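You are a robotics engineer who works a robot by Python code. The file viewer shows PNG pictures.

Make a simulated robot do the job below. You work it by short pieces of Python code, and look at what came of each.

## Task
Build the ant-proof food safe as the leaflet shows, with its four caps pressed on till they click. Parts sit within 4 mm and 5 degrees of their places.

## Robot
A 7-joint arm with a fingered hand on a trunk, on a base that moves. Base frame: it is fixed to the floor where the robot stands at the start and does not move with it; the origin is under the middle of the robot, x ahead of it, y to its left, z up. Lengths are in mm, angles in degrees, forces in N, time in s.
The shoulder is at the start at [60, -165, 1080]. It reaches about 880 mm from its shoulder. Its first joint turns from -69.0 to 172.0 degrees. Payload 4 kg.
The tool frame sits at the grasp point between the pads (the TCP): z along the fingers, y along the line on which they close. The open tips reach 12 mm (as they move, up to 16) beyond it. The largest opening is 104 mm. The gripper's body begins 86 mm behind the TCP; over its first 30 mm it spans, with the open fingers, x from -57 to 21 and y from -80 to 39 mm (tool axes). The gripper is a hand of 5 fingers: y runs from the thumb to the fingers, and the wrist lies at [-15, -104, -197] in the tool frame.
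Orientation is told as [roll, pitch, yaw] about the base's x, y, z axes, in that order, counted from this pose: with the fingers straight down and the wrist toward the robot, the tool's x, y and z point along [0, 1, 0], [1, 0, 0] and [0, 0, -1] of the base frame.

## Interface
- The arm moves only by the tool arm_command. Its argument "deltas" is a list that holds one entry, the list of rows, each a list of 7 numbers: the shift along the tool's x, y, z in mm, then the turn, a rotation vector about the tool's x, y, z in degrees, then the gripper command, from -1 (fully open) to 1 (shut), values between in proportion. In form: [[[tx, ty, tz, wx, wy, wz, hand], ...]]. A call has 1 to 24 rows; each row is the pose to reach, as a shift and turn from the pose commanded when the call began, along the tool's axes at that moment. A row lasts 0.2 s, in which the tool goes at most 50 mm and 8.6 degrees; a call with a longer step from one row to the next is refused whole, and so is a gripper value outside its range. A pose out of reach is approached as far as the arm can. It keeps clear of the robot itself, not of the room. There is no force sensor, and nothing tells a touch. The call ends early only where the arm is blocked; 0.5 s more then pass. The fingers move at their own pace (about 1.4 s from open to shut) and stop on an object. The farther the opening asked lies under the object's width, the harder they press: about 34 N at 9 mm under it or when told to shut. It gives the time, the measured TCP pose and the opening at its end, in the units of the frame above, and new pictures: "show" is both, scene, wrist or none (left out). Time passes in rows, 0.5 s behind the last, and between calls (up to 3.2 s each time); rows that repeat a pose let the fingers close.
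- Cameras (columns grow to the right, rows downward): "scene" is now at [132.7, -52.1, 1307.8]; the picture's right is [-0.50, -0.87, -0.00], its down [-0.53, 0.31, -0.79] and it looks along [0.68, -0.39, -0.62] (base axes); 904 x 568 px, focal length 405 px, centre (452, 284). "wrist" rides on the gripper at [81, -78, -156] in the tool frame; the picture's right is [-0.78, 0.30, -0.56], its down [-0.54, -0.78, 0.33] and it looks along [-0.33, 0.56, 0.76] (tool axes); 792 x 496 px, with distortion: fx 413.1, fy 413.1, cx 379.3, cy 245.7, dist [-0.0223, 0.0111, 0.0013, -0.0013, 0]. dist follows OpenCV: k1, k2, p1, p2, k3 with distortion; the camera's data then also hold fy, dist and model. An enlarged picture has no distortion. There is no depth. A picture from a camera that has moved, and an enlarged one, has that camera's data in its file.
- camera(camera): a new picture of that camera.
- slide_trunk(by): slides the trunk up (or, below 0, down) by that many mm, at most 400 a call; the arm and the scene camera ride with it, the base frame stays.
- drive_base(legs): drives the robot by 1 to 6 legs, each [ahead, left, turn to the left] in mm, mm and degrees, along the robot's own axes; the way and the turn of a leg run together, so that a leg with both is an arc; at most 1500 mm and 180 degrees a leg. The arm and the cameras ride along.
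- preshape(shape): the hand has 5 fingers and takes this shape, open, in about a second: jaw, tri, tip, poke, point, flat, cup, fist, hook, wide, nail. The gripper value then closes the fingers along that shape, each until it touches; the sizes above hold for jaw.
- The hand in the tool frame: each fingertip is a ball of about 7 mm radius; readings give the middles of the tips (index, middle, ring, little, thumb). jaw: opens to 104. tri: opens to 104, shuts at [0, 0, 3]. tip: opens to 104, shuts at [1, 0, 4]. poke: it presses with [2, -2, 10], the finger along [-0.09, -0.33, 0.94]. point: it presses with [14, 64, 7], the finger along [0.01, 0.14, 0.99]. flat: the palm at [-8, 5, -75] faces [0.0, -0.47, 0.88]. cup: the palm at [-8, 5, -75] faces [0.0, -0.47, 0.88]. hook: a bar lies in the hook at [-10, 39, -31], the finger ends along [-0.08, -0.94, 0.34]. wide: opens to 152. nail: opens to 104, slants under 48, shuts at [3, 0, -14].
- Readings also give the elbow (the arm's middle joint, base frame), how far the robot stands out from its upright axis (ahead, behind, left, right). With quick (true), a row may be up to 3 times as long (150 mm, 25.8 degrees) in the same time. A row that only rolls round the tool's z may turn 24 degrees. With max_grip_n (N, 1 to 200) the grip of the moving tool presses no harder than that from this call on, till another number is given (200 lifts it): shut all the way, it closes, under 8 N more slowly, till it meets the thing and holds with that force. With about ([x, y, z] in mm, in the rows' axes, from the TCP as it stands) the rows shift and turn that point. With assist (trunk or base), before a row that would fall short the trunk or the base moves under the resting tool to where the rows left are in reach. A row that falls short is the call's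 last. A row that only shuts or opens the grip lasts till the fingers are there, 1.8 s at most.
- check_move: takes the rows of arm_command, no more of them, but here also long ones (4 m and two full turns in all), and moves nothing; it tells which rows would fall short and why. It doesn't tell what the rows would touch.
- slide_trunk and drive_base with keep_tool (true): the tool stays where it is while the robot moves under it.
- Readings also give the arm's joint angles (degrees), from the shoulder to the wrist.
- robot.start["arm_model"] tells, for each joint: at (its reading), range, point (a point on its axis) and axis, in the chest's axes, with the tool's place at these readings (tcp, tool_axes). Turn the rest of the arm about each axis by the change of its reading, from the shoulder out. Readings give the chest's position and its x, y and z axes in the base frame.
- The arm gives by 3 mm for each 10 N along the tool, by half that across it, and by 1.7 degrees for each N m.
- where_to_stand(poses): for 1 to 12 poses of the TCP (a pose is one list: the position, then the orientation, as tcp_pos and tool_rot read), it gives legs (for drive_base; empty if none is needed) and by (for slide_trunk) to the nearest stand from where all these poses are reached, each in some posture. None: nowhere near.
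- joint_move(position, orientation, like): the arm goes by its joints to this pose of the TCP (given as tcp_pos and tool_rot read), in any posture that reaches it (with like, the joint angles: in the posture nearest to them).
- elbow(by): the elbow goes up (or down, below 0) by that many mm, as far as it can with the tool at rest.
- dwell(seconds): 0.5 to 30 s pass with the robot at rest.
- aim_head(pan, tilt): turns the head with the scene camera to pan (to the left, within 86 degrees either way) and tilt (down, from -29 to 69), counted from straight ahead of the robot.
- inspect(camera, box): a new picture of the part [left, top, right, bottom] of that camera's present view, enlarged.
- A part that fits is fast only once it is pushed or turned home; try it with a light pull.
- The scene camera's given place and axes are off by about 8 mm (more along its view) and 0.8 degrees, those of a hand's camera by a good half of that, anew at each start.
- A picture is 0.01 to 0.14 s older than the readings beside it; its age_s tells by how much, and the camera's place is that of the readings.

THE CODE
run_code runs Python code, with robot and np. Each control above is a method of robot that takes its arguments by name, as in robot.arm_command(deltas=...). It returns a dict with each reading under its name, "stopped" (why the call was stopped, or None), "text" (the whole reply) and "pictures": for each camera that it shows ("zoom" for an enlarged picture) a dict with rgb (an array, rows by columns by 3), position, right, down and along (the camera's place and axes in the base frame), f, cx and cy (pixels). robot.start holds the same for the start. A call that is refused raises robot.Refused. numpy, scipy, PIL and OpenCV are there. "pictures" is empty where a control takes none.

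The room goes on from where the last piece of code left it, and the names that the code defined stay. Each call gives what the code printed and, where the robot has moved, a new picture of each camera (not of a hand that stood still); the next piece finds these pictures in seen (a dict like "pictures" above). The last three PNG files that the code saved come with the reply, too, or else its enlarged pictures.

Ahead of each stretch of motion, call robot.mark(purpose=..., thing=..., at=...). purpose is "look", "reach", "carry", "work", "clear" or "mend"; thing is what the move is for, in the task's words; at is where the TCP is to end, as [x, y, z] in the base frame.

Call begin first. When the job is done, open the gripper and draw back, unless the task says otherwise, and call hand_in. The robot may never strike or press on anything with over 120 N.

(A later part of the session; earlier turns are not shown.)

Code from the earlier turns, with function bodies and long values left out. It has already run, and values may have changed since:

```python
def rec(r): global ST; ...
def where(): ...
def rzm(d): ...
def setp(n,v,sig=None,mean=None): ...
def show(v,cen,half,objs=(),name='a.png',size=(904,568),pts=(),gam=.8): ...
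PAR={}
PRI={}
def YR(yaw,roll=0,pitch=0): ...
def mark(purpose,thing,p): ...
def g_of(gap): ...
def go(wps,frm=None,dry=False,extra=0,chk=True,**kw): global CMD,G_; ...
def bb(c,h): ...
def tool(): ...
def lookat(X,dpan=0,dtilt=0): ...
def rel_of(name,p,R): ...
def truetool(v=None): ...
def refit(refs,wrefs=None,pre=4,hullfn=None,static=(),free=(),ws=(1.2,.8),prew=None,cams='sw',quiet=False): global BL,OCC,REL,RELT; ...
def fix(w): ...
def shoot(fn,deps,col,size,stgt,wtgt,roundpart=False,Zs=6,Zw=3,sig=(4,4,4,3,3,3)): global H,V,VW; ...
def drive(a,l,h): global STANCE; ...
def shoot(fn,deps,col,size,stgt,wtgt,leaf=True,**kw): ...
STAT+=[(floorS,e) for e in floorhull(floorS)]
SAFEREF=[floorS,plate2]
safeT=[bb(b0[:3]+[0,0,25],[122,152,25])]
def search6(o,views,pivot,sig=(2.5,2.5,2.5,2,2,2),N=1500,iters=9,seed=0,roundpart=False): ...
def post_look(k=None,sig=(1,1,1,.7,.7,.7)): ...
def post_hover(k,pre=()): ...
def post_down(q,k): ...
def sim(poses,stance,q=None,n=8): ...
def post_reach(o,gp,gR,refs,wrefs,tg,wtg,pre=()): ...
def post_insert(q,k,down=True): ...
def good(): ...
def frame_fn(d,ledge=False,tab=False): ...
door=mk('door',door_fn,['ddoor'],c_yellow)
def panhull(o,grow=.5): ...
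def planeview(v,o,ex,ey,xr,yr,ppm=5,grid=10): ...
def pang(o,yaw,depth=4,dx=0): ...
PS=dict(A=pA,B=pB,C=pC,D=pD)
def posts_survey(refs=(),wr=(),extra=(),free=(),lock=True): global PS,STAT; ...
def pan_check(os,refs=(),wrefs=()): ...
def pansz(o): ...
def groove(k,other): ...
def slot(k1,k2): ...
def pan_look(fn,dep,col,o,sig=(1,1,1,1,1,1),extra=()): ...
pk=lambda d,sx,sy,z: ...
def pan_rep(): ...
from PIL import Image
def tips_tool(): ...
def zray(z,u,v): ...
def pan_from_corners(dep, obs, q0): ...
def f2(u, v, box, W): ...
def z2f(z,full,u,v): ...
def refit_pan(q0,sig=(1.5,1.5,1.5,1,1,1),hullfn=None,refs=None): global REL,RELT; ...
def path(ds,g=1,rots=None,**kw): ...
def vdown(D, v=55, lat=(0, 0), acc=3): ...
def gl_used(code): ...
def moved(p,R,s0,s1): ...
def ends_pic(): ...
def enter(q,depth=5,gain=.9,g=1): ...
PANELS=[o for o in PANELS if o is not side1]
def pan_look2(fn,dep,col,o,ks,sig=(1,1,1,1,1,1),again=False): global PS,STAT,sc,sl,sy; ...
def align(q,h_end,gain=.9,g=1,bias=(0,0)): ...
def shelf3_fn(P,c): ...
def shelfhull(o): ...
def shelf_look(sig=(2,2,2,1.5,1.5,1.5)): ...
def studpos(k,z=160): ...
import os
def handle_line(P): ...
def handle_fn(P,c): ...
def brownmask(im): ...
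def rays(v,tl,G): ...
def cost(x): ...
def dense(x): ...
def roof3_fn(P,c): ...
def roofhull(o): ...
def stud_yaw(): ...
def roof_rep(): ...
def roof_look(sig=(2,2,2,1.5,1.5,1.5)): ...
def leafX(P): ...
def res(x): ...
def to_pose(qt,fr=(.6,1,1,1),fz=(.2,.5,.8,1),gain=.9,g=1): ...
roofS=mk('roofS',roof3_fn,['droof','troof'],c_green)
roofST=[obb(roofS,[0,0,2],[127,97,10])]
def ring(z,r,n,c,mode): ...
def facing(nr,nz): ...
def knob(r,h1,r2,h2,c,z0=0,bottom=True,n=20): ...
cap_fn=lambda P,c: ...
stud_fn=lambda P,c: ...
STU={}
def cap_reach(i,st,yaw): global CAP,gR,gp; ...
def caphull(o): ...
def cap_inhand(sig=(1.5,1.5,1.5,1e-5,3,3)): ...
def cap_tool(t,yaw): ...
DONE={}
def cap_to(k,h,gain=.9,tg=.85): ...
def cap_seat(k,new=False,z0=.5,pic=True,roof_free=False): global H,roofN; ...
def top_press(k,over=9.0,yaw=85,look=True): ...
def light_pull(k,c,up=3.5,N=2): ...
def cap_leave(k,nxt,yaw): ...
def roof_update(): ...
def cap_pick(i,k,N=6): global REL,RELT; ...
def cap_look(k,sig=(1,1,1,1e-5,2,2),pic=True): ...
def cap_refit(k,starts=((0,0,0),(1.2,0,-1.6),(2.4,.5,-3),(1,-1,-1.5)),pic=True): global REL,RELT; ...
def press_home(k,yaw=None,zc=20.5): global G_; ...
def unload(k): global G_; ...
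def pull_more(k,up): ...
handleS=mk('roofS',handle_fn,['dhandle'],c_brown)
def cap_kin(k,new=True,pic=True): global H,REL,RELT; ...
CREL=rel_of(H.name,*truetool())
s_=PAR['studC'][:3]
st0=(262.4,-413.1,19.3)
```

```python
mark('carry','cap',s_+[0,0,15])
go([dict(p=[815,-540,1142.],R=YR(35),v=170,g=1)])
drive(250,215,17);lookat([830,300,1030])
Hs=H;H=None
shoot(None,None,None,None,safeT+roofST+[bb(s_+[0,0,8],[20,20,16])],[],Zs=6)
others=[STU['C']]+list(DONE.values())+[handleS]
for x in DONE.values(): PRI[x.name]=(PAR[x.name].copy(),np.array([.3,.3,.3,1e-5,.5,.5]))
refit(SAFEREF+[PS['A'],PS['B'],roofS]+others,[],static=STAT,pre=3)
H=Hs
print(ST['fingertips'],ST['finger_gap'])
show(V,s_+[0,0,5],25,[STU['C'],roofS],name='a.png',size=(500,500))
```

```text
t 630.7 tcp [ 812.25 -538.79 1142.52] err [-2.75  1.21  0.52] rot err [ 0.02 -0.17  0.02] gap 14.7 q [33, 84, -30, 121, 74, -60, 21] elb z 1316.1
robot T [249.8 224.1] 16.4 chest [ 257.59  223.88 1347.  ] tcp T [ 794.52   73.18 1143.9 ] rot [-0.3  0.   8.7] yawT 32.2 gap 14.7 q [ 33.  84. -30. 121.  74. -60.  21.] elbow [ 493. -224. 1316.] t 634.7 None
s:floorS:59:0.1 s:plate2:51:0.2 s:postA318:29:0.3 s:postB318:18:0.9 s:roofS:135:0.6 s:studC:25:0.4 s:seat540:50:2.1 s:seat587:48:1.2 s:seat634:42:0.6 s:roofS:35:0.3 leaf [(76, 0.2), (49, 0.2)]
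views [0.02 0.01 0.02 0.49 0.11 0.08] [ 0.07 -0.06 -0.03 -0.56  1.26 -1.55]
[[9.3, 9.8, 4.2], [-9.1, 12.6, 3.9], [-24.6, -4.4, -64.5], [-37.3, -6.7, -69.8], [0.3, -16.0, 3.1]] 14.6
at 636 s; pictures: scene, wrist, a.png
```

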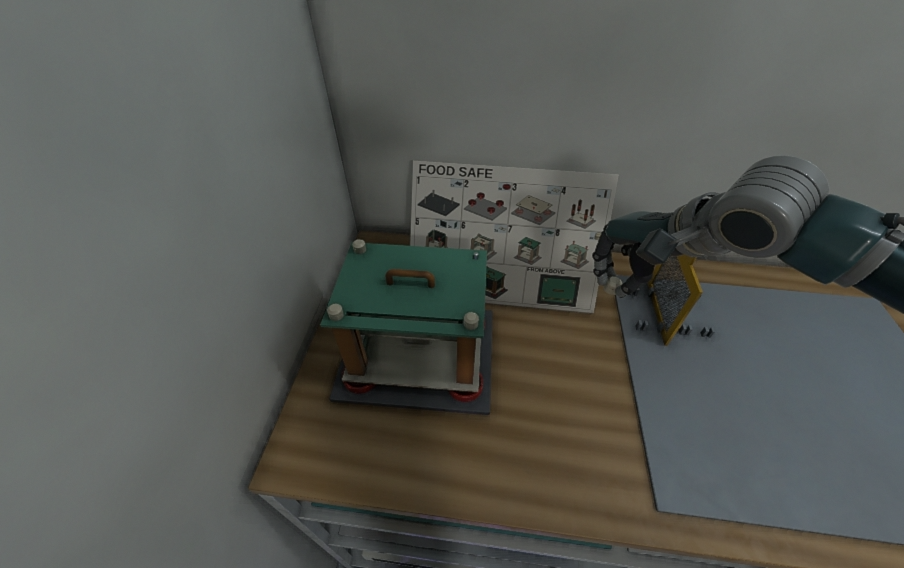

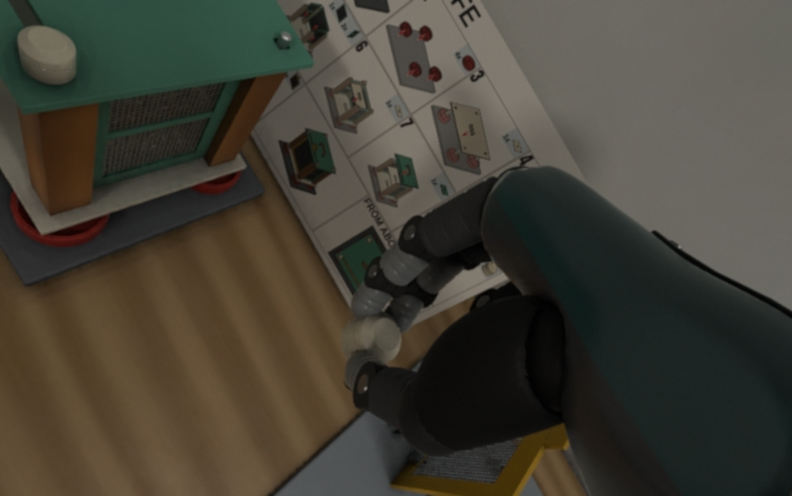

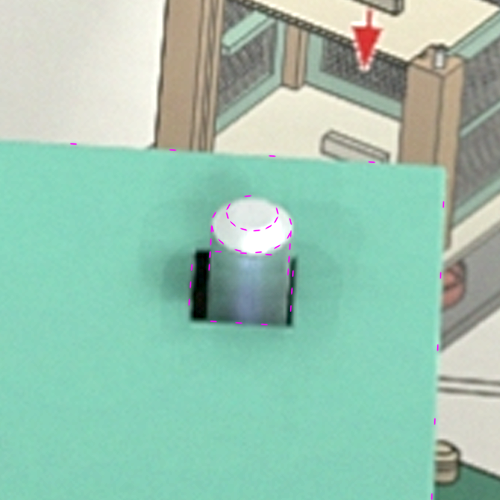

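```python
a=cap_tool(s_+[0,0,50],88);b=cap_tool(s_+[0,0,19],88)
go([dict(p=a['p'],R=a['R'],v=160,g=1),dict(p=b['p'],R=b['R'],v=55,g=1)])
cap_kin('C',pic=False)
cap_refit('C')
```

```text
t 639.3 tcp [ 898.87  276.21 1100.66] err [0.08 0.36 0.29] rot err [ 0.23 -0.2  -0.19] gap 14.6 q [58, 36, -42, 77, 84, -78, -47] elb z 1205.9
s:floorS:60:0.2 s:plate2:51:0.2 s:postA318:29:0.3 s:postB318:18:0.9 s:roofS:132:0.6 s:studC:14:0.5 s:seat540:52:2.2 s:seat587:50:1.4 s:seat634:42:0.6 s:roofS:38:0.3 w:roofS:70:0.7 w:studC:2:1.3 w:seat540:11:1.7 w:seat634:44:0.8 w:roofS:33:1.7 w:floorS:31:0.5 w:plate2:6:0.7 w:postB318:1:1.0 leaf [(50, 0.2), (5, 0.5)]
views [ 0.02 -0.01 -0.    0.43  0.15  0.09] [ 0.14 -0.26 -0.01  0.11 -0.96  0.07]
by hand [-1.54  1.17 18.9 ] with head camera [-1.41  1.07 18.92] tilt [ 0.1 -0.2] gap 14.6
[-1.9   1.35 19.47] [ 0.2 -0.7] hand [-0.1 -1.2 14.2] [(31, np.float64(0.61)), (39, np.float64(0.58))] score 45.5
[-1.96  1.25 19.57] [ 0.3 -0.6] hand [-0.  -1.3 14. ] [(31, np.float64(0.71)), (40, np.float64(0.58))] score 46.4
[-1.08  1.63 18.39] [ 1.2 -1.6] hand [-0.7 -0.9 15.4] [(33, np.float64(0.76)), (30, np.float64(1.04))] score 36.3
[-1.94  1.24 19.55] [ 0.3 -0.5] hand [-0.1 -1.3 14. ] [(31, np.float64(0.69)), (39, np.float64(0.44))] score 46.6
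cap - stud foot [-1.94  1.24 19.55] tilt [ 0.3 -0.5]
at 639 s; pictures: scene, wrist, a.png
```

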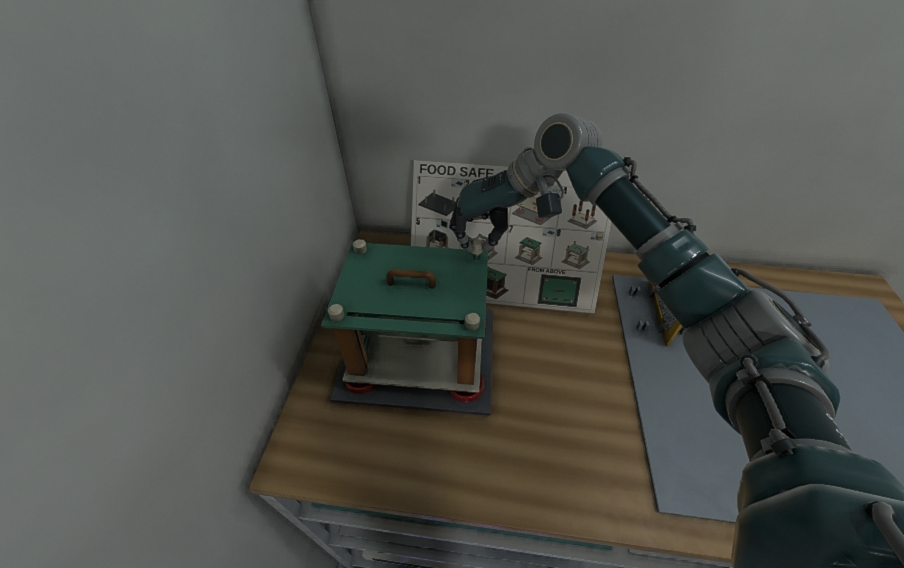

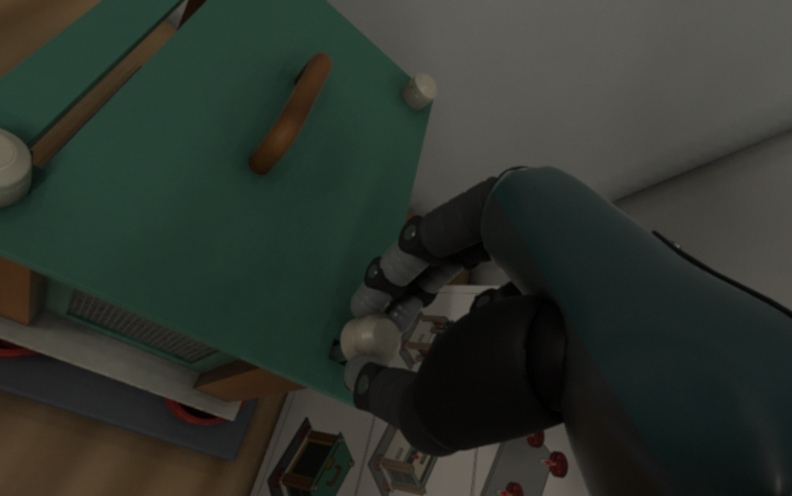

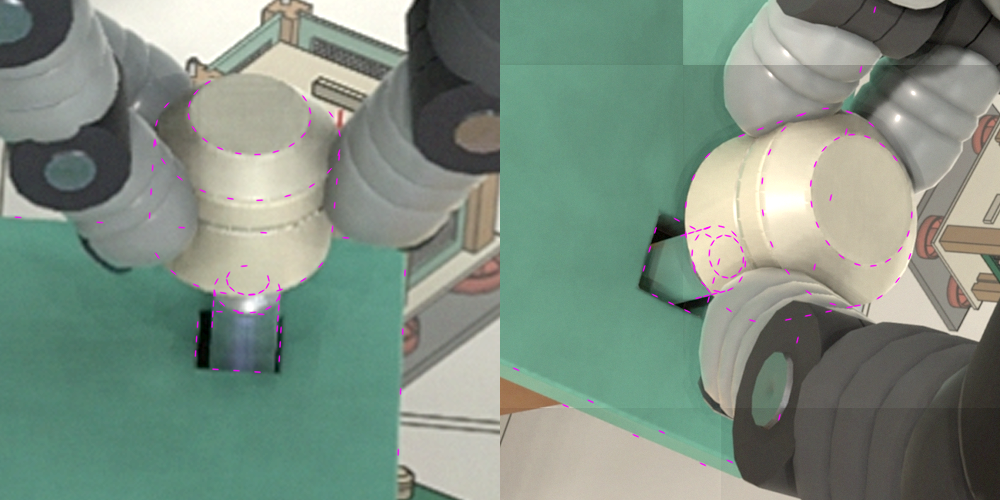

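```python
CREL=rel_of(H.name,*truetool())
cap_to('C',12.5,tg=0)
cap_kin('C',pic=False)
cap_refit('C')
```

```text
t 640.4 moved [ 0.68  0.56 -6.29] gap 14.7 stopped None
s:floorS:60:0.1 s:plate2:51:0.2 s:postA318:29:0.4 s:postB318:18:0.9 s:roofS:128:0.6 s:studC:2:0.3 s:seat540:52:2.3 s:seat587:49:1.4 s:seat634:42:0.5 s:roofS:37:0.4 w:roofS:62:0.7 w:seat540:10:1.9 w:seat634:44:0.8 w:roofS:33:1.7 w:floorS:31:0.6 w:plate2:7:0.4 w:postB318:1:1.3 leaf [(48, 0.2), (5, 0.4)]
views [ 0.02 -0.01  0.    0.52  0.16  0.02] [ 0.08 -0.17 -0.01  0.7   1.   -0.88]
by hand [ 0.61 -0.15 13.69] with head camera [ 0.3  -0.48 13.23] tilt [ 0.4 -0.5] gap 14.7
[-0.1  -0.25 13.71] [ 0.5 -0.7] hand [ 0.2 -1.2 14.3] [(32, np.float64(0.52)), (35, np.float64(0.38))] score 49.6
[ 0.33 -0.42 13.41] [0.  0.2] hand [-0.2 -1.4 14.6] [(32, np.float64(0.74)), (38, np.float64(0.81))] score 44.6
[ 0.75 -0.55 12.79] [0.7 0.3] hand [-0.6 -1.6 15.3] [(31, np.float64(0.6)), (28, np.float64(0.92))] score 38.0
[ 0.45 -0.49 13.34] [-0.2  0.5] hand [-0.3 -1.5 14.7] [(32, np.float64(0.86)), (37, np.float64(0.94))] score 42.6
cap - stud foot [-0.1  -0.25 13.71] tilt [ 0.5 -0.7]
at 640 s; pictures: scene, wrist, a.png
```

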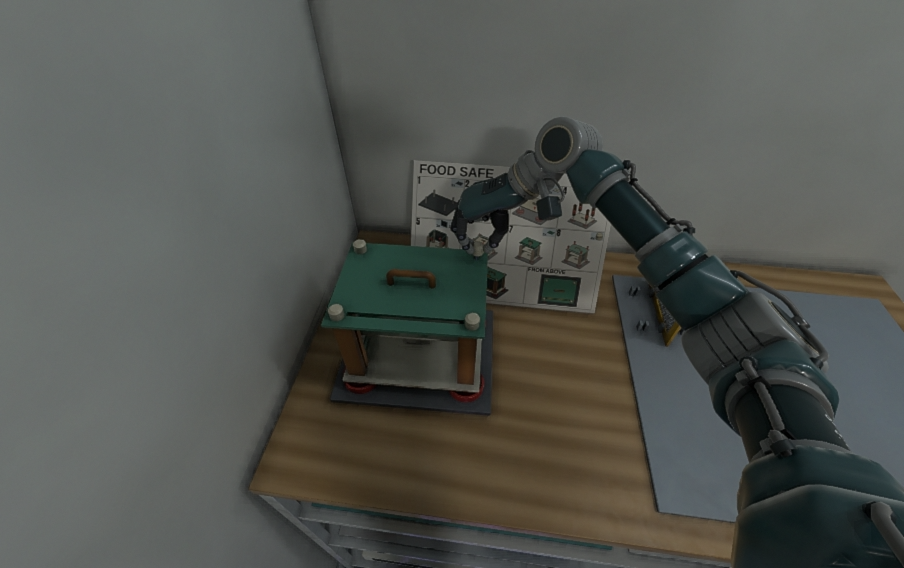

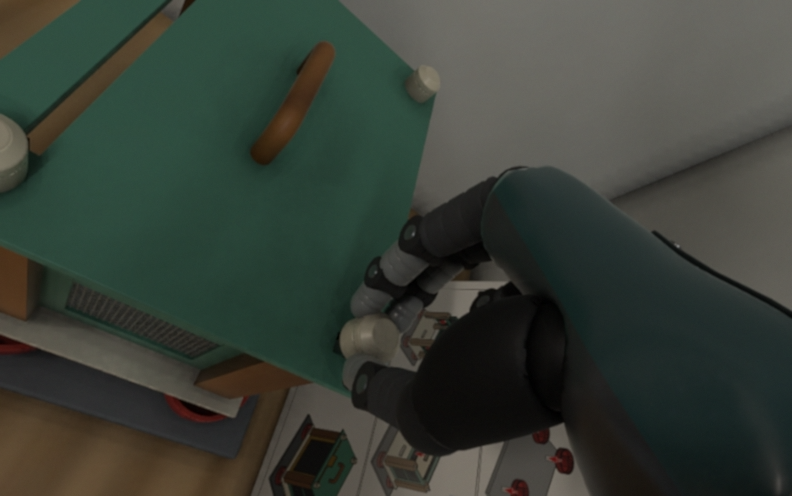

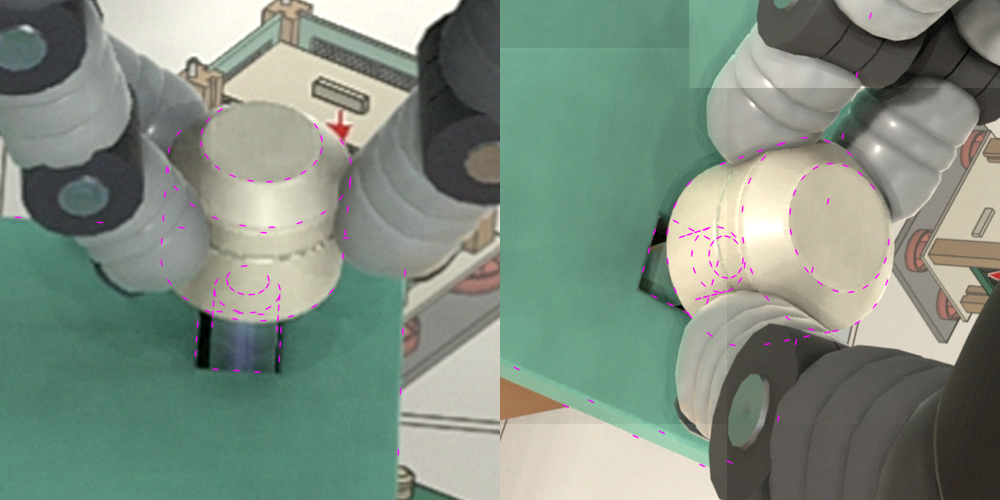

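```python
CREL=rel_of(H.name,*truetool())
path([[0,0,-2],[0,.1,-5],[0,.2,-8],[0,.2,-10.8]])
cap_kin('C')
```

```text
t 641.5 moved [ -1.31  -0.39 -10.34] gap 14.3 stopped None
s:floorS:60:0.2 s:plate2:51:0.2 s:postA318:29:0.4 s:postB318:18:0.8 s:roofS:117:0.6 s:seat540:52:2.3 s:seat587:49:1.1 s:seat634:42:0.7 s:roofS:34:0.2 w:roofS:55:0.6 w:seat540:10:1.4 w:seat634:45:0.7 w:roofS:32:1.7 w:floorS:31:0.4 w:plate2:7:0.4 w:postB318:1:0.8 leaf [(52, 0.2), (5, 0.3)]
views [ 0.01  0.    0.    0.26  0.07 -0.04] [ 0.09 -0.24  0.03  1.39  0.51 -0.79]
by hand [-0.8   0.09  3.52] with head camera [-0.83 -0.05  3.2 ] tilt [ 0.6 -0.6] gap 14.3
at 642 s; pictures: scene, wrist, a.png
```

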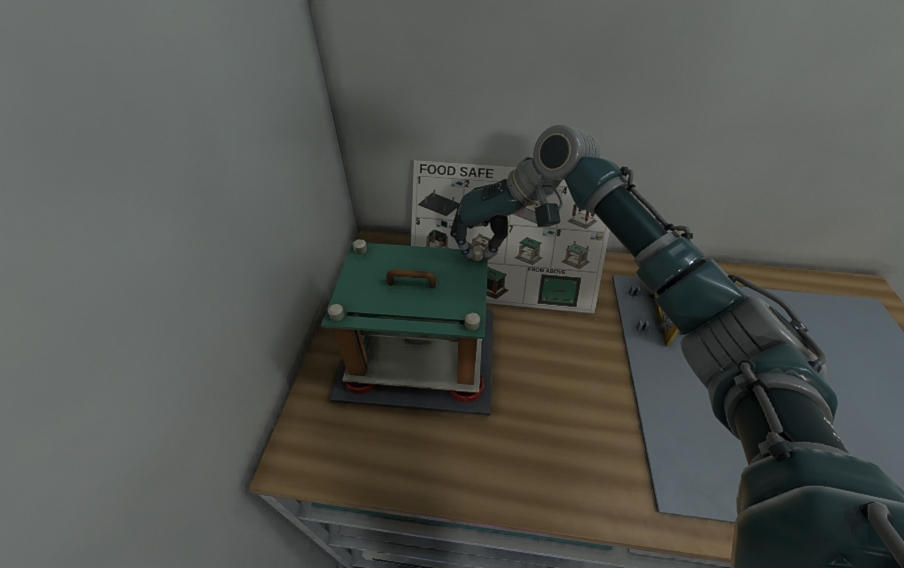

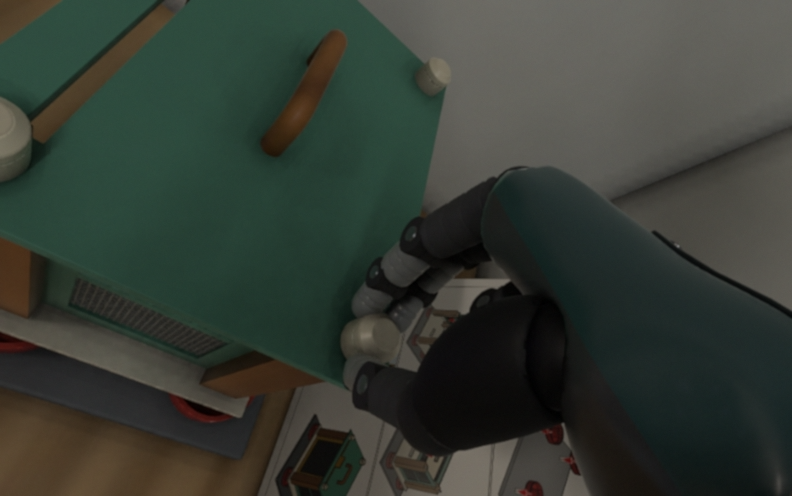

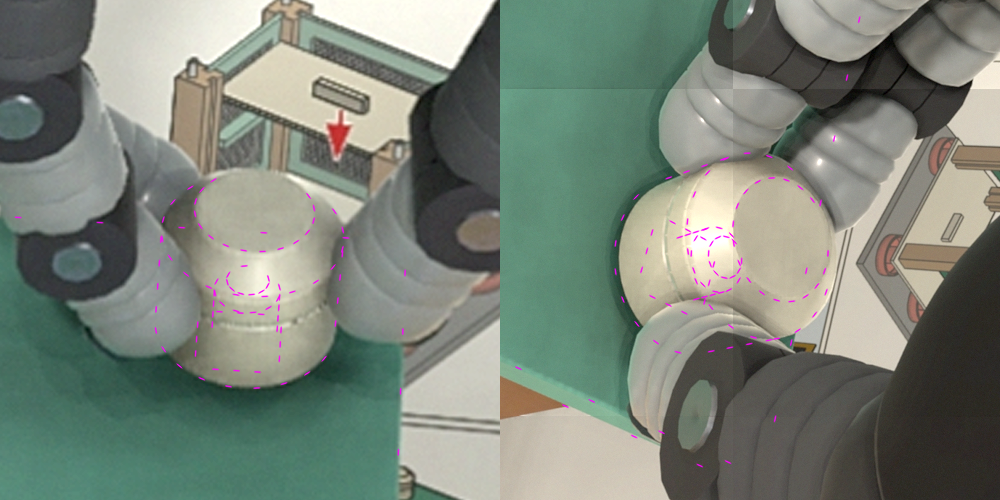

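```python
press_home('C')
```

```text
t 646.4 moved [ 0.95 -0.85  9.9 ] gap 0.0 stopped None
s:floorS:60:0.5 s:plate2:51:0.3 s:postA318:29:0.2 s:postB318:18:1.1 s:roofS:121:1.0 w:roofS:69:0.6 leaf [(54, 0.2), (6, 0.8)]
views [ 0.08  0.05  0.   -0.43  1.1   0.35] [-0.1   0.21  0.02 -0.59 -0.85 -1.27]
tool - stud [-1.47  0.02 28.09] about 25 N [[8.0, 0.8, 4.7], [-9.0, -2.1, 2.5], [-24.7, -7.3, -60.4], [-36.0, -6.7, -65.7], [1.0, -6.2, 2.2]]
at 646 s; pictures: scene, wrist, a.png
```

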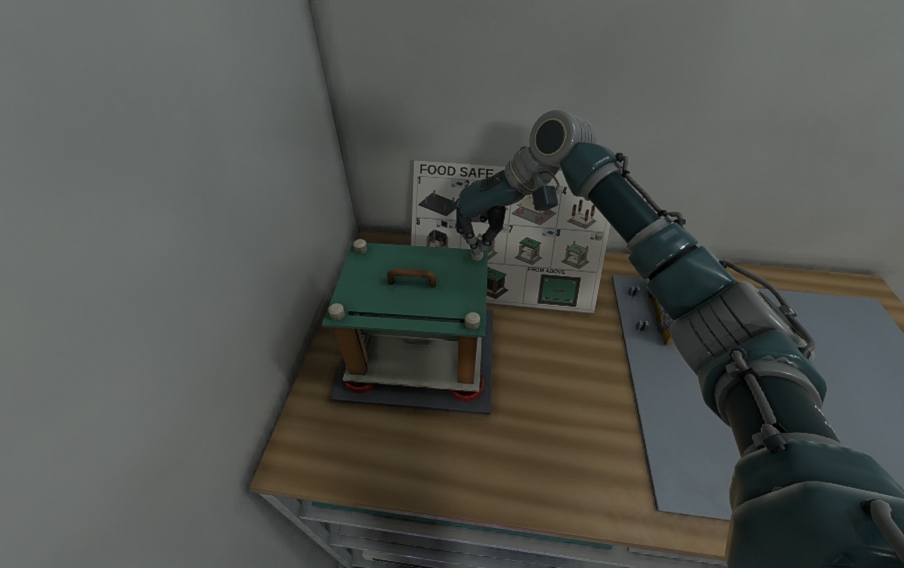

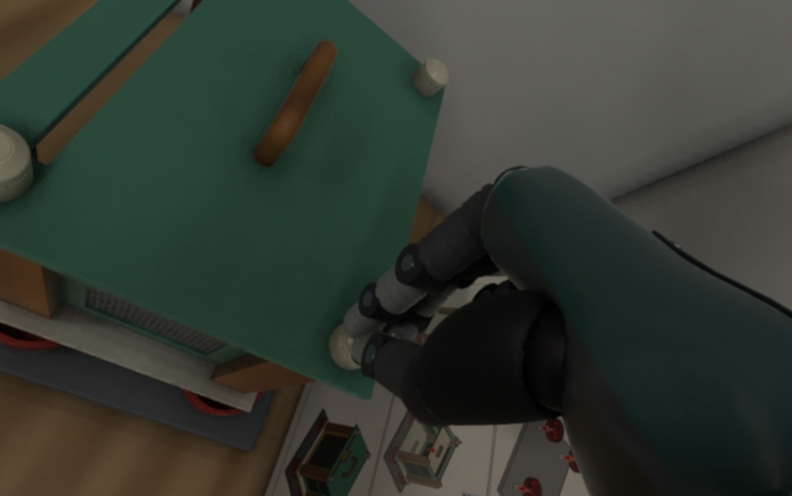

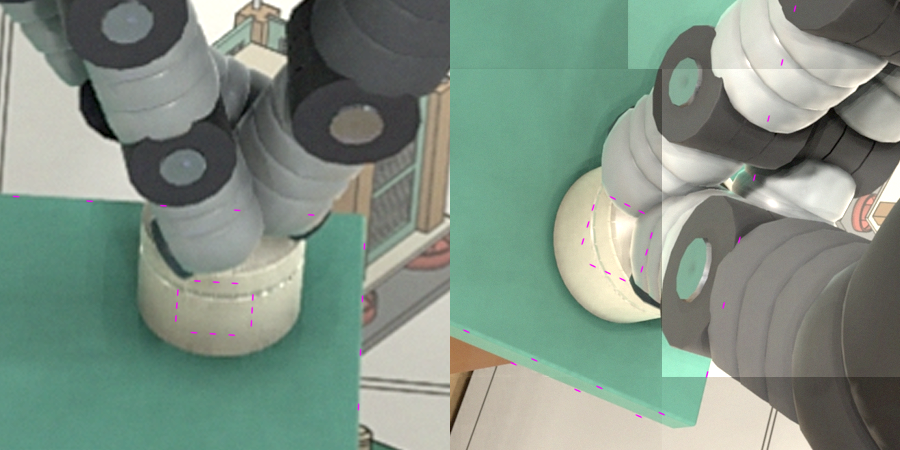

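```python
o=unload('C')
```

```text
t 648.4 moved [ 2.17 -2.23  4.55] gap 33.3 stopped None
s:floorS:60:0.1 s:plate2:51:0.2 s:postA318:29:0.2 s:postB318:18:0.4 s:roofN661:121:0.4 s:seat660:43:0.6 w:roofN661:68:0.3 w:seat660:52:0.6 leaf [(52, 0.2), (6, 0.1)]
views [ 0.01  0.01 -0.    0.25 -0.01  0.23] [ 0.18 -0.11  0.03 -0.17 -0.05  0.14]
cap [-0.03 -0.56  0.14] tilt [-0.7  1. ] roof there -0.86 => cap over roof 1.01
tool [ 0.79 -1.44 31.13] [ 820.57  377.18 1066.75  -87.84   -0.18    0.18]
at 648 s; pictures: scene, wrist, a.png
```

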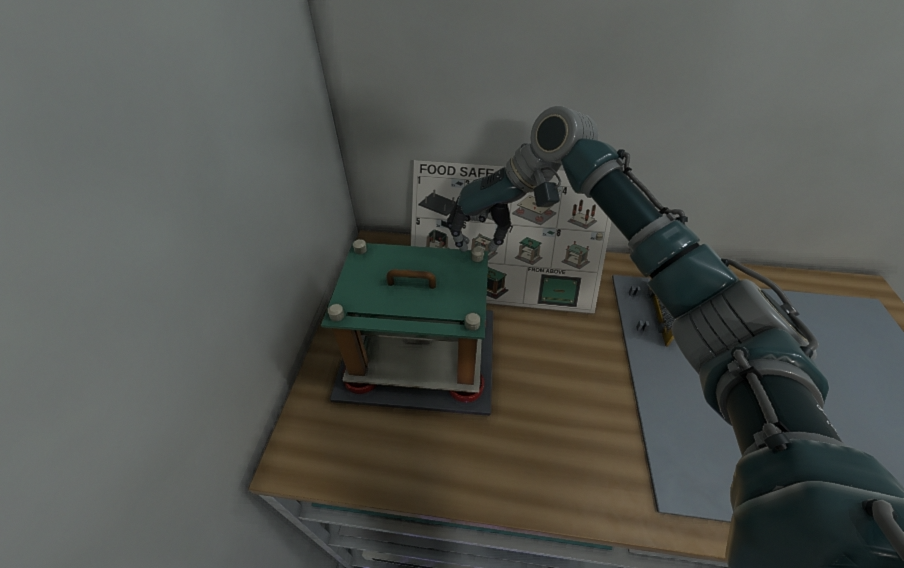

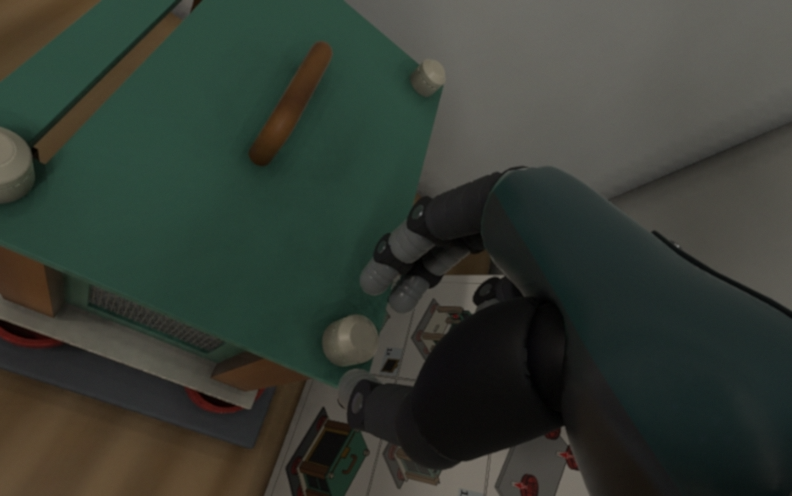

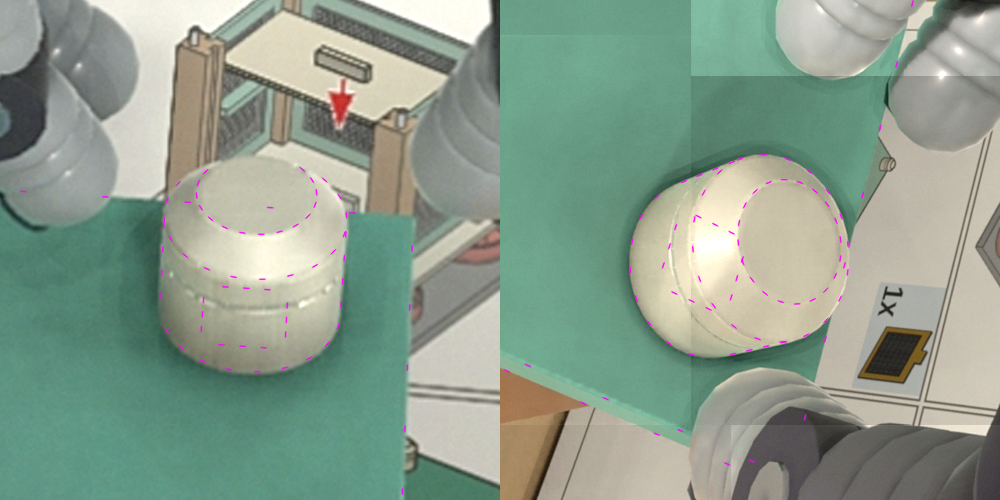

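```python
o=light_pull('C',PAR[o.name][:3],up=5.5);print(PAR[roofN.name])
```

```text
t 649.5 moved [ -2.7    2.02 -16.71] gap 33.3 stopped None
gap 15.6 tips [[9.7, 13.1, 4.4], [-9.2, 15.1, 4.1], [-24.5, -7.2, -56.8], [-36.6, -8.6, -62.6], [-0.2, -17.7, 2.7]] tcp [ 899.14  275.5  1081.39] None
s:floorS:59:0.1 s:plate2:51:0.2 s:postA318:29:0.2 s:postB318:18:0.4 s:roofN665:117:0.3 s:seat664:27:0.6 w:roofN665:56:0.3 w:seat664:41:0.7 leaf [(51, 0.2), (5, 0.2)]
views [ 0.01  0.01 -0.01  0.06  0.02  0.11] [ 0.1   0.04 -0.05  0.27 -0.28 -1.09]
cap [ 0.4  -0.26 -0.01] tilt [-0.6  1.6] roof there -0.66 => cap over roof 0.65
t 651.7 moved [-0.02 -0.72  5.36] gap 15.6 stopped None
s:floorS:60:0.1 s:plate2:51:0.2 s:postA318:29:0.2 s:postB318:18:0.4 s:roofN669:117:0.4 s:seat668:26:0.5 w:roofN669:59:0.3 w:seat668:43:0.6 leaf [(51, 0.2), (6, 0.2)]
views [0.01 0.   0.   0.41 0.01 0.3 ] [ 0.2  -0.06  0.01  0.3   0.07 -0.05]
cap [ 0.29 -0.16  1.97] tilt [-0.6  1.4] roof there 1.24 => cap over roof 0.73
tool [-1.14  0.31 15.56] -> [-1.    0.08 19.88] [[9.7, 13.1, 4.4], [-9.2, 15.1, 4.1], [-25.1, -6.3, -58.3], [-35.7, -7.7, -64.9], [-0.2, -17.7, 2.7]]
[ 820.77  377.4  1067.89  -87.68   -0.17   -0.34]
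at 652 s; pictures: scene, wrist, a.png
```

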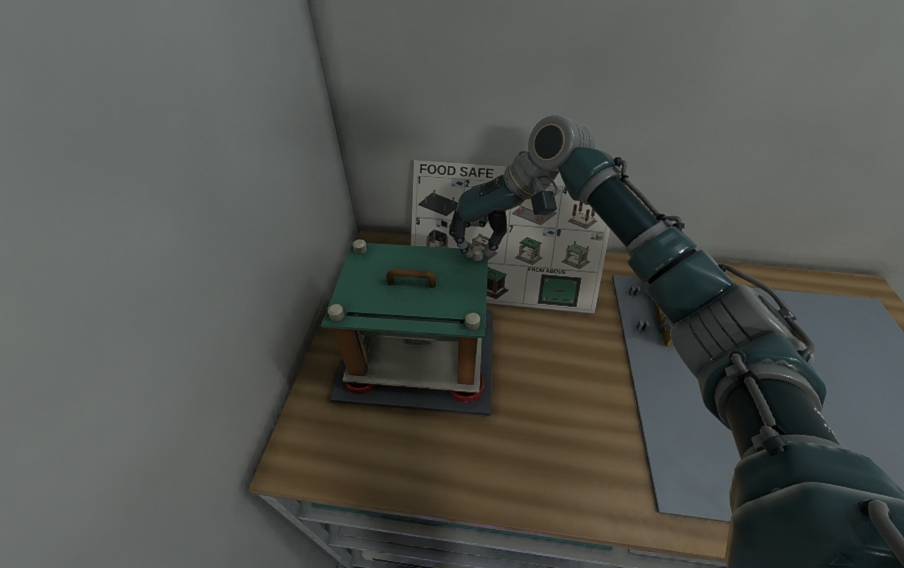

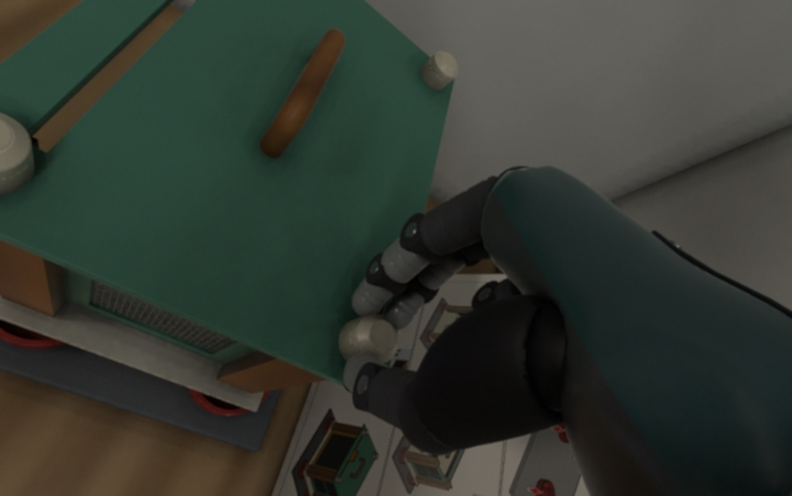

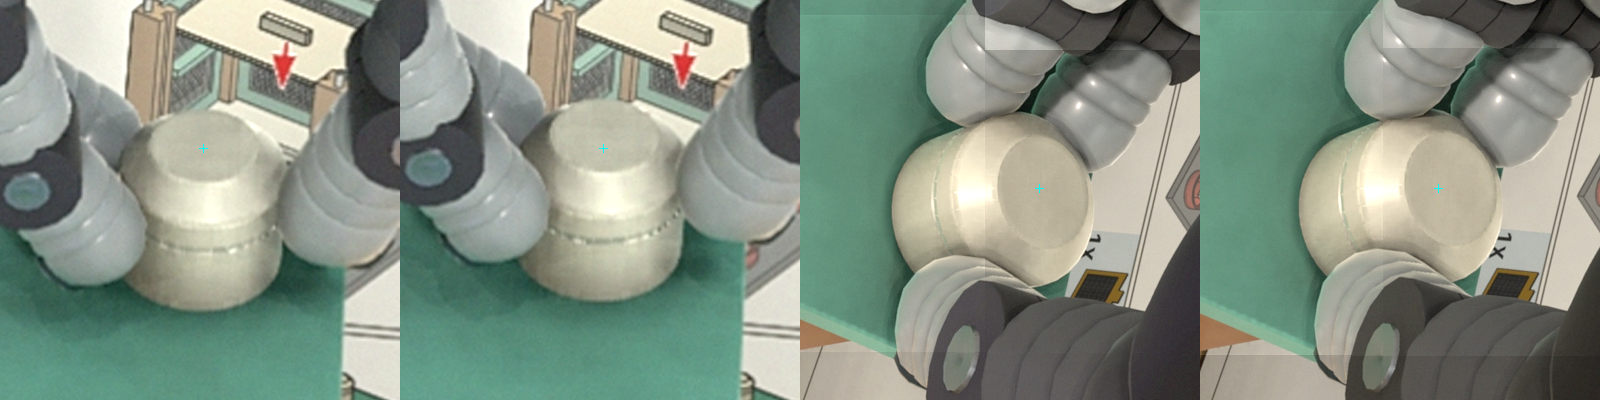

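```python
go_=g_of(35)
path([[0,0,-2.5],[0,0,-4.8],[0,0,-4.8],[0,0,-4.4],[0,0,-4.2]],g=[1,1,go_,go_,go_],max_grip_n=2)
p,R=tool();nxt=[880,200,1135];mark('clear','cap',nxt)
go([dict(p=p+[0,0,40],R=R,v=80,g=go_),dict(p=nxt,R=YR(82),v=150,g=go_)],max_grip_n=8)
o=cap_seat('C',new=True,z0=.5,pic=True);DONE['C']=o;print(PAR[roofN.name])
STAT.extend([(o,e) for e in caphull(o)])
```

```text
t 653.9 moved [-0.37 -0.4  -4.88] gap 33.6 stopped None
t 655.7 tcp [ 882.48  198.5  1136.78] err [ 2.48 -1.5   1.78] rot err [-0.32 -0.03  0.22] gap 33.9 q [58, 46, -39, 83, 88, -84, -40] elb z 1227.0
s:floorS:59:0.1 s:plate2:51:0.3 s:postA318:29:0.2 s:postB318:18:0.4 s:roofN673:121:0.4 s:seat672:44:0.7 w:roofN673:80:0.5 w:seat672:33:0.7 leaf [(56, 0.2), (9, 0.2)]
views [0.01 0.   0.   0.45 0.08 0.08] [ 0.2   0.01  0.1   1.04  0.16 -0.91]
cap [-0.1  -0.28  0.3 ] tilt [-0.4  0.9] roof there -0.76 => cap over roof 1.06
[ 820.57  377.32 1066.88  -87.75   -0.18    0.19]
at 656 s; pictures: scene, wrist, a.png
```

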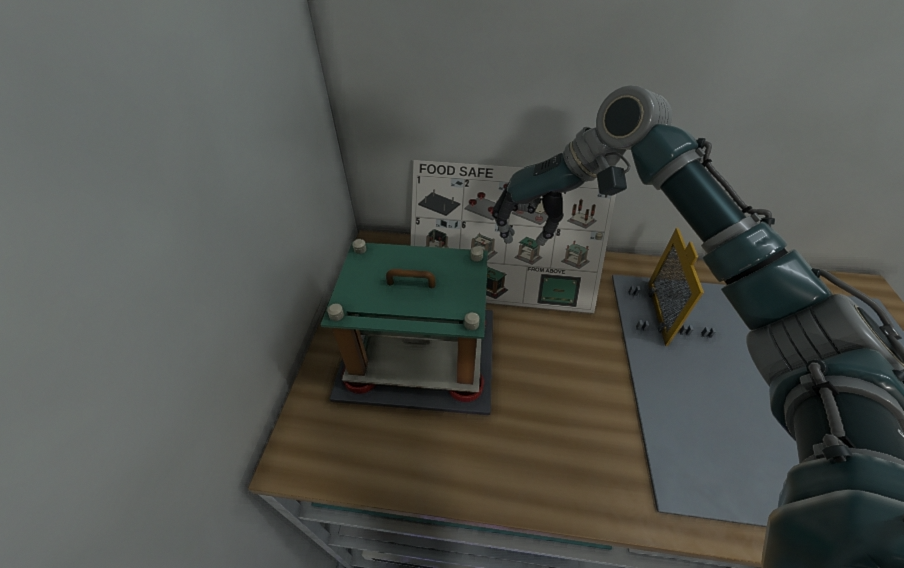

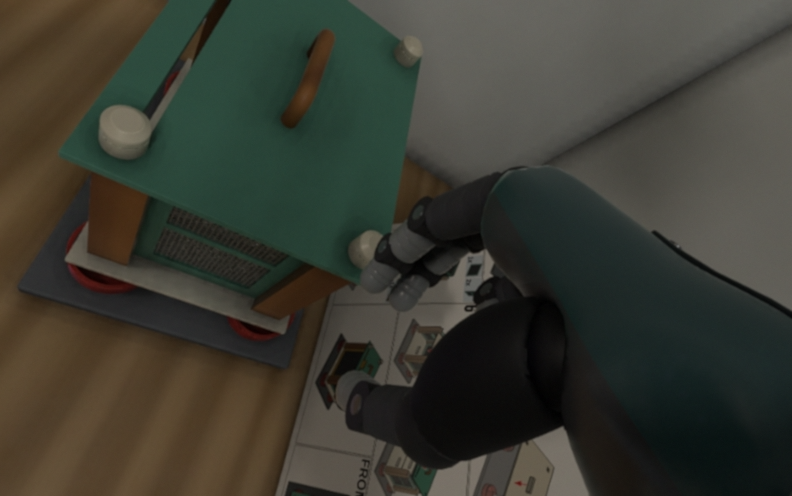

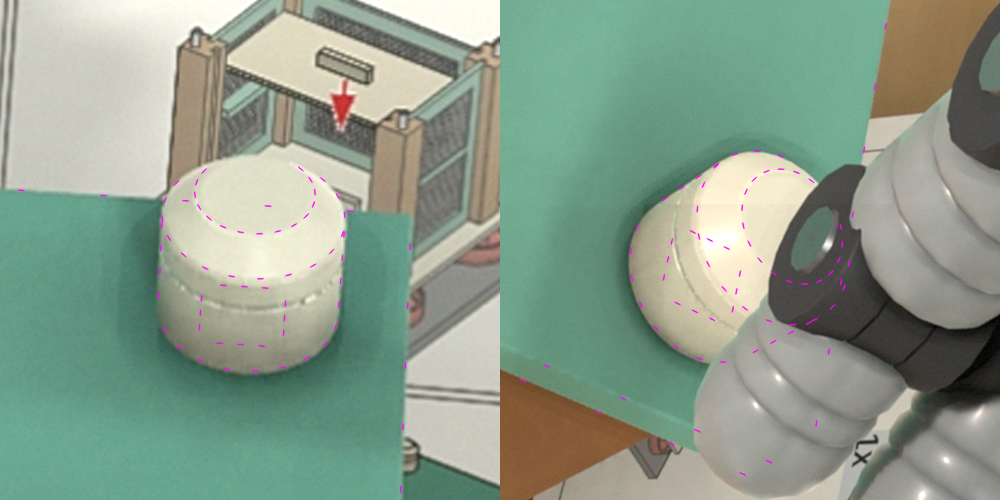

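```python
print({k:(PAR[o.name][:3]-PAR['stud'+k][:3]).round(2) for k,o in DONE.items()})
setp('roofS',PAR[roofN.name],[.6,.6,.15,.25,.1,.1])
Hs=H;H=None
posts_survey(refs=[roofS],wr=[roofS,PS['B']],extra=roofST,free=['roofS'])
print(PAR['roofS'],PAR['droof'],PAR['dpost'],PAR['ddoor'])
sc,sy,sl=slot('A','B');print(sc,sy,sl)
Rr,tr=roofS.RT();L_,W_,hx,hy,hs,sl_,sy0,sw=PAR['droof'][:8];F=rzm(sy)
for e in(-1,1): print('slot end',(F.T@(tr+Rr@[e*sl_/2,sy0,0]-sc)).round(2))
for k in 'AB': print(k,(F.T@(PAR[DONE[k].name][:3]-sc)).round(2),(F.T@(PAR['stud'+k][:3]-sc)).round(2))
ims=[]
for e in(-1,1):
    x=tr+Rr@[e*sl_/2,sy0,0];show(V,x,22,[roofS],name='t.png',size=(500,500));ims.append(np.array(Image.open('t.png')))
Image.fromarray(np.hstack(ims)).save('a.png');os.remove('t.png')
```

```text
{'B': array([0.78, 0.  , 0.21]), 'A': array([-0.36,  0.17,  0.62]), 'D': array([ 0.03, -0.47,  0.41]), 'C': array([-0.1 , -0.28,  0.3 ])}
s:floorS:59:0.1 s:plate2:51:0.3 s:postA368:29:0.1 s:postB368:18:0.0 s:roofS:122:0.4 w:roofS:73:0.5 leaf [(56, 0.2), (9, 0.3)]
views [0.02 0.01 0.   0.25 0.12 0.13] [ 0.21  0.02  0.08  0.92  0.19 -1.1 ]
A foot [-0.05 -0.02] top [-0.02  0.24] yaw 0.16 z 901.08
B foot [0.27 0.08] top [-0.31  0.05] yaw -0.37 z 901.08
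C foot [ 0.02 -0.25] top [ 0.24 -0.21] yaw -1.03 z 901.07
D foot [0.65 0.09] top [0.44 0.16] yaw 0.15 z 901.07
[ 820.53  377.36 1066.92  -87.77   -0.2     0.16] [249.45 189.97 209.56 150.3   10.2  182.81 -70.05   8.7 ] [ 29.82 159.63   6.66   5.84   0.01   4.96   3.97  16.  ] [179.09   5.51 169.68  17.38  26.69  16.    42.75  19.42]
[ 750.74  374.9  1061.09] -87.89674840223036 182.17441149753142
slot end [-91.15  -0.42   6.34]
slot end [91.65 -0.02  5.81]
A [-104.99   -5.2     6.59] [-104.8    -4.85    5.96]
B [105.42  -4.04   6.18] [105.39  -4.81   5.96]
at 656 s; pictures: a.png
```

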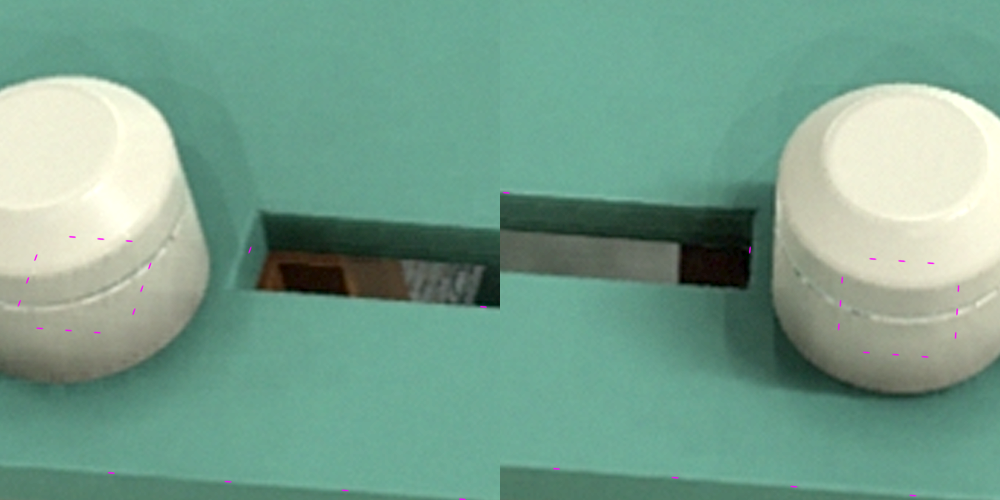

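```python
print(PAR['door'],PANELS,[o.name for o in PANELS] if hasattr(PANELS[0],'name') else '')
where()
gp,gR=pang(door,90,depth=4-19.42);print(gp,gR.round(2))
p,R=tool();st0=(249.8,224.1,16.4)
for st in ((250,-100,25),(250,-150,25),(255,-60,20)):
    p1,R1=moved(p,R,st0,st);print('--',st)
    q=sim([(p1,R1),(gp+[0,0,60],gR),(gp,gR),(gp+[0,0,45],gR)],st+(1346,))
    qk=q
for st in ((250,300,15,1346),(250,300,15,1410),(200,300,15,1410),(150,300,15,1410),(150,320,10,1346),(100,320,10,1346),(150,250,15,1410),(200,200,20,1410),(200,320,0,1410)):
    print('--',st)
    q=sim([([750.7,374.9,z],YR(2.1)) for z in(1290,1250,1170,1086)],st,q=[70,50,-40,100,60,-90,30])
```

```text
[ 991.86 -130.58  858.9     0.01   -1.08   -0.06] [<Obj object at 0x7f511aac27b0>] ['door']
robot T [249.8 224.3] 16.4 chest [ 257.6   224.11 1345.4 ] tcp T [ 884.49  198.56 1138.7 ] rot [ 0.2  0.2 58.7] yawT 82.2 gap 33.9 q [ 58.  46. -39.  83.  88. -84. -40.] elbow [ 634.  -77. 1227.] t 655.7 None
[ 991.65 -127.09 1043.97] [[-1. -0.  0.]
 [-0.  1.  0.]
 [ 0.  0. -1.]]
-- (250, -100, 25)
[ 879.  -31. 1137.] q [60, 47, -44, 81, 90, -81, -41] margin 34 err 0.0 elbow [ 676. -347. 1240.]
[ 992. -127. 1104.] q [72, 42, -53, 41, 98, -84, -72] margin 31 err 0.0 elbow [ 698. -315. 1278.]
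[ 992. -127. 1044.] q [66, 39, -48, 37, 95, -81, -77] margin 32 err 0.0 elbow [ 694. -303. 1250.]
[ 992. -127. 1089.] q [70, 41, -49, 41, 95, -84, -73] margin 31 err 0.0 elbow [ 697. -311. 1268.]
-- (250, -150, 25)
[ 879.  -81. 1137.] q [60, 47, -44, 81, 90, -81, -41] margin 34 err 0.0 elbow [ 676. -397. 1240.]
[ 992. -127. 1104.] q [73, 37, -53, 41, 96, -82, -68] margin 33 err 0.0 elbow [ 705. -336. 1277.]
[ 992. -127. 1044.] q [68, 34, -49, 36, 92, -79, -74] margin 34 err 0.0 elbow [ 700. -323. 1249.]
[ 992. -127. 1089.] q [71, 36, -49, 40, 93, -82, -69] margin 33 err 0.0 elbow [ 703. -332. 1266.]
-- (255, -60, 20)
[ 888.  -46. 1137.] q [60, 47, -44, 81, 90, -81, -41] margin 34 err 0.0 elbow [ 658. -344. 1240.]
[ 992. -127. 1104.] q [74, 38, -54, 37, 98, -86, -76] margin 29 err 0.0 elbow [ 692. -289. 1283.]
[ 992. -127. 1044.] q [69, 35, -49, 32, 94, -83, -82] margin 30 err 0.0 elbow [ 689. -275. 1256.]
[ 992. -127. 1089.] q [72, 37, -50, 36, 95, -86, -77] margin 29 err 0.0 elbow [ 691. -285. 1273.]
-- (250, 300, 15, 1346)
[ 751.  375. 1290.] q [100, 37, -76, 117, 69, -105, 86] margin 10 err 0.0 elbow [ 672.   48. 1404.]
[ 751.  375. 1250.] q [115, 38, -99, 119, 73, -88, 94] margin 20 err 0.0 elbow [ 651.   36. 1461.]
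[ 751.  375. 1170.] q [102, 38, -100, 122, 60, -88, 98] margin 22 err 0.0 elbow [ 669.   38. 1403.]
[ 751.  375. 1086.] q [86, 38, -97, 121, 45, -88, 99] margin 22 err 0.0 elbow [ 673.   39. 1324.]
-- (250, 300, 15, 1410)
[ 751.  375. 1290.] q [89, 37, -74, 120, 59, -105, 87] margin 10 err 0.0 elbow [ 677.   46. 1410.]
[ 751.  375. 1250.] q [105, 38, -99, 122, 63, -88, 98] margin 19 err 0.0 elbow [ 666.   38. 1479.]
[ 751.  375. 1170.] q [90, 38, -98, 122, 49, -88, 99] margin 22 err 0.0 elbow [ 674.   39. 1408.]
[ 751.  375. 1086.] q [71, 38, -92, 118, 34, -88, 96] margin 23 err 0.0 elbow [ 661.   38. 1320.]
-- (200, 300, 15, 1410)
[ 751.  375. 1290.] q [85, 36, -70, 112, 54, -102, 78] margin 13 err 0.0 elbow [ 628.   51. 1392.]
[ 751.  375. 1250.] q [100, 39, -96, 113, 61, -86, 89] margin 20 err 0.0 elbow [ 619.   37. 1460.]
[ 751.  375. 1170.] q [87, 39, -94, 113, 48, -85, 91] margin 30 err 0.0 elbow [ 623.   38. 1395.]
[ 751.  375. 1086.] q [70, 38, -88, 109, 35, -83, 89] margin 31 err 0.0 elbow [ 610.   39. 1316.]
-- (150, 300, 15, 1410)
[ 751.  375. 1290.] q [82, 34, -67, 102, 51, -99, 69] margin 16 err 0.0 elbow [ 580.   62. 1380.]
[ 751.  375. 1250.] q [97, 37, -92, 103, 59, -83, 80] margin 22 err 0.0 elbow [ 574.   44. 1443.]
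[ 751.  375. 1170.] q [84, 37, -90, 103, 48, -81, 82] margin 32 err 0.0 elbow [ 575.   44. 1383.]
[ 751.  375. 1086.] q [69, 36, -84, 99, 36, -78, 81] margin 34 err 0.0 elbow [ 562.   48. 1312.]
-- (150, 320, 10, 1346)
[ 751.  375. 1290.] q [92, 30, -68, 97, 58, -100, 66] margin 15 err 0.0 elbow [ 568.   71. 1363.]
[ 751.  375. 1250.] q [105, 33, -93, 99, 68, -83, 75] margin 22 err 0.0 elbow [ 552.   51. 1425.]
[ 751.  375. 1170.] q [94, 34, -92, 102, 58, -81, 79] margin 32 err 0.0 elbow [ 559.   48. 1369.]
[ 751.  375. 1086.] q [81, 34, -89, 101, 45, -79, 80] margin 34 err 0.0 elbow [ 557.   49. 1300.]
-- (100, 320, 10, 1346)
[ 751.  375. 1290.] q [90, 26, -65, 85, 54, -97, 57] margin 18 err 0.0 elbow [ 523.   92. 1354.]
[ 751.  375. 1250.] q [102, 30, -90, 88, 66, -81, 67] margin 24 err 0.0 elbow [ 511.   68. 1408.]
[ 751.  375. 1170.] q [91, 31, -89, 91, 57, -78, 70] margin 34 err 0.0 elbow [ 516.   64. 1355.]
[ 751.  375. 1086.] q [79, 31, -85, 90, 46, -75, 71] margin 37 err 0.0 elbow [ 512.   66. 1291.]
-- (150, 250, 15, 1410)
[ 751.  375. 1290.] q [84, 26, -68, 96, 49, -100, 71] margin 15 err 0.0 elbow [ 590.   58. 1384.]
[ 751.  375. 1250.] q [98, 29, -94, 97, 60, -83, 83] margin 21 err 0.0 elbow [ 586.   41. 1451.]
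[ 751.  375. 1170.] q [86, 29, -92, 97, 49, -82, 85] margin 32 err 0.0 elbow [ 588.   42. 1388.]
[ 751.  375. 1086.] q [71, 28, -86, 93, 37, -79, 83] margin 34 err 0.0 elbow [ 575.   45. 1313.]
-- (200, 200, 20, 1410)
[ 751.  375. 1290.] q [87, 26, -73, 102, 52, -105, 83] margin 10 err 0.0 elbow [ 656.   48. 1399.]
[ 751.  375. 1250.] q [102, 28, -99, 103, 63, -87, 95] margin 19 err 0.0 elbow [ 649.   37. 1474.]
[ 751.  375. 1170.] q [90, 28, -97, 103, 51, -86, 97] margin 28 err 0.0 elbow [ 655.   38. 1407.]
[ 751.  375. 1086.] q [74, 27, -92, 99, 37, -85, 95] margin 29 err 0.0 elbow [ 645.   38. 1325.]
-- (200, 320, 0, 1410)
[ 751.  375. 1290.] q [86, 20, -71, 104, 53, -98, 72] margin 17 err 0.0 elbow [ 590.   55. 1392.]
[ 751.  375. 1250.] q [99, 23, -94, 105, 61, -81, 84] margin 24 err 0.0 elbow [ 582.   43. 1462.]
[ 751.  375. 1170.] q [87, 23, -94, 105, 49, -81, 85] margin 34 err 0.0 elbow [ 585.   42. 1392.]
[ 751.  375. 1086.] q [71, 22, -89, 101, 35, -80, 82] margin 34 err 0.0 elbow [ 570.   46. 1307.]
at 656 s; pictures: none, as the robot has not moved
```

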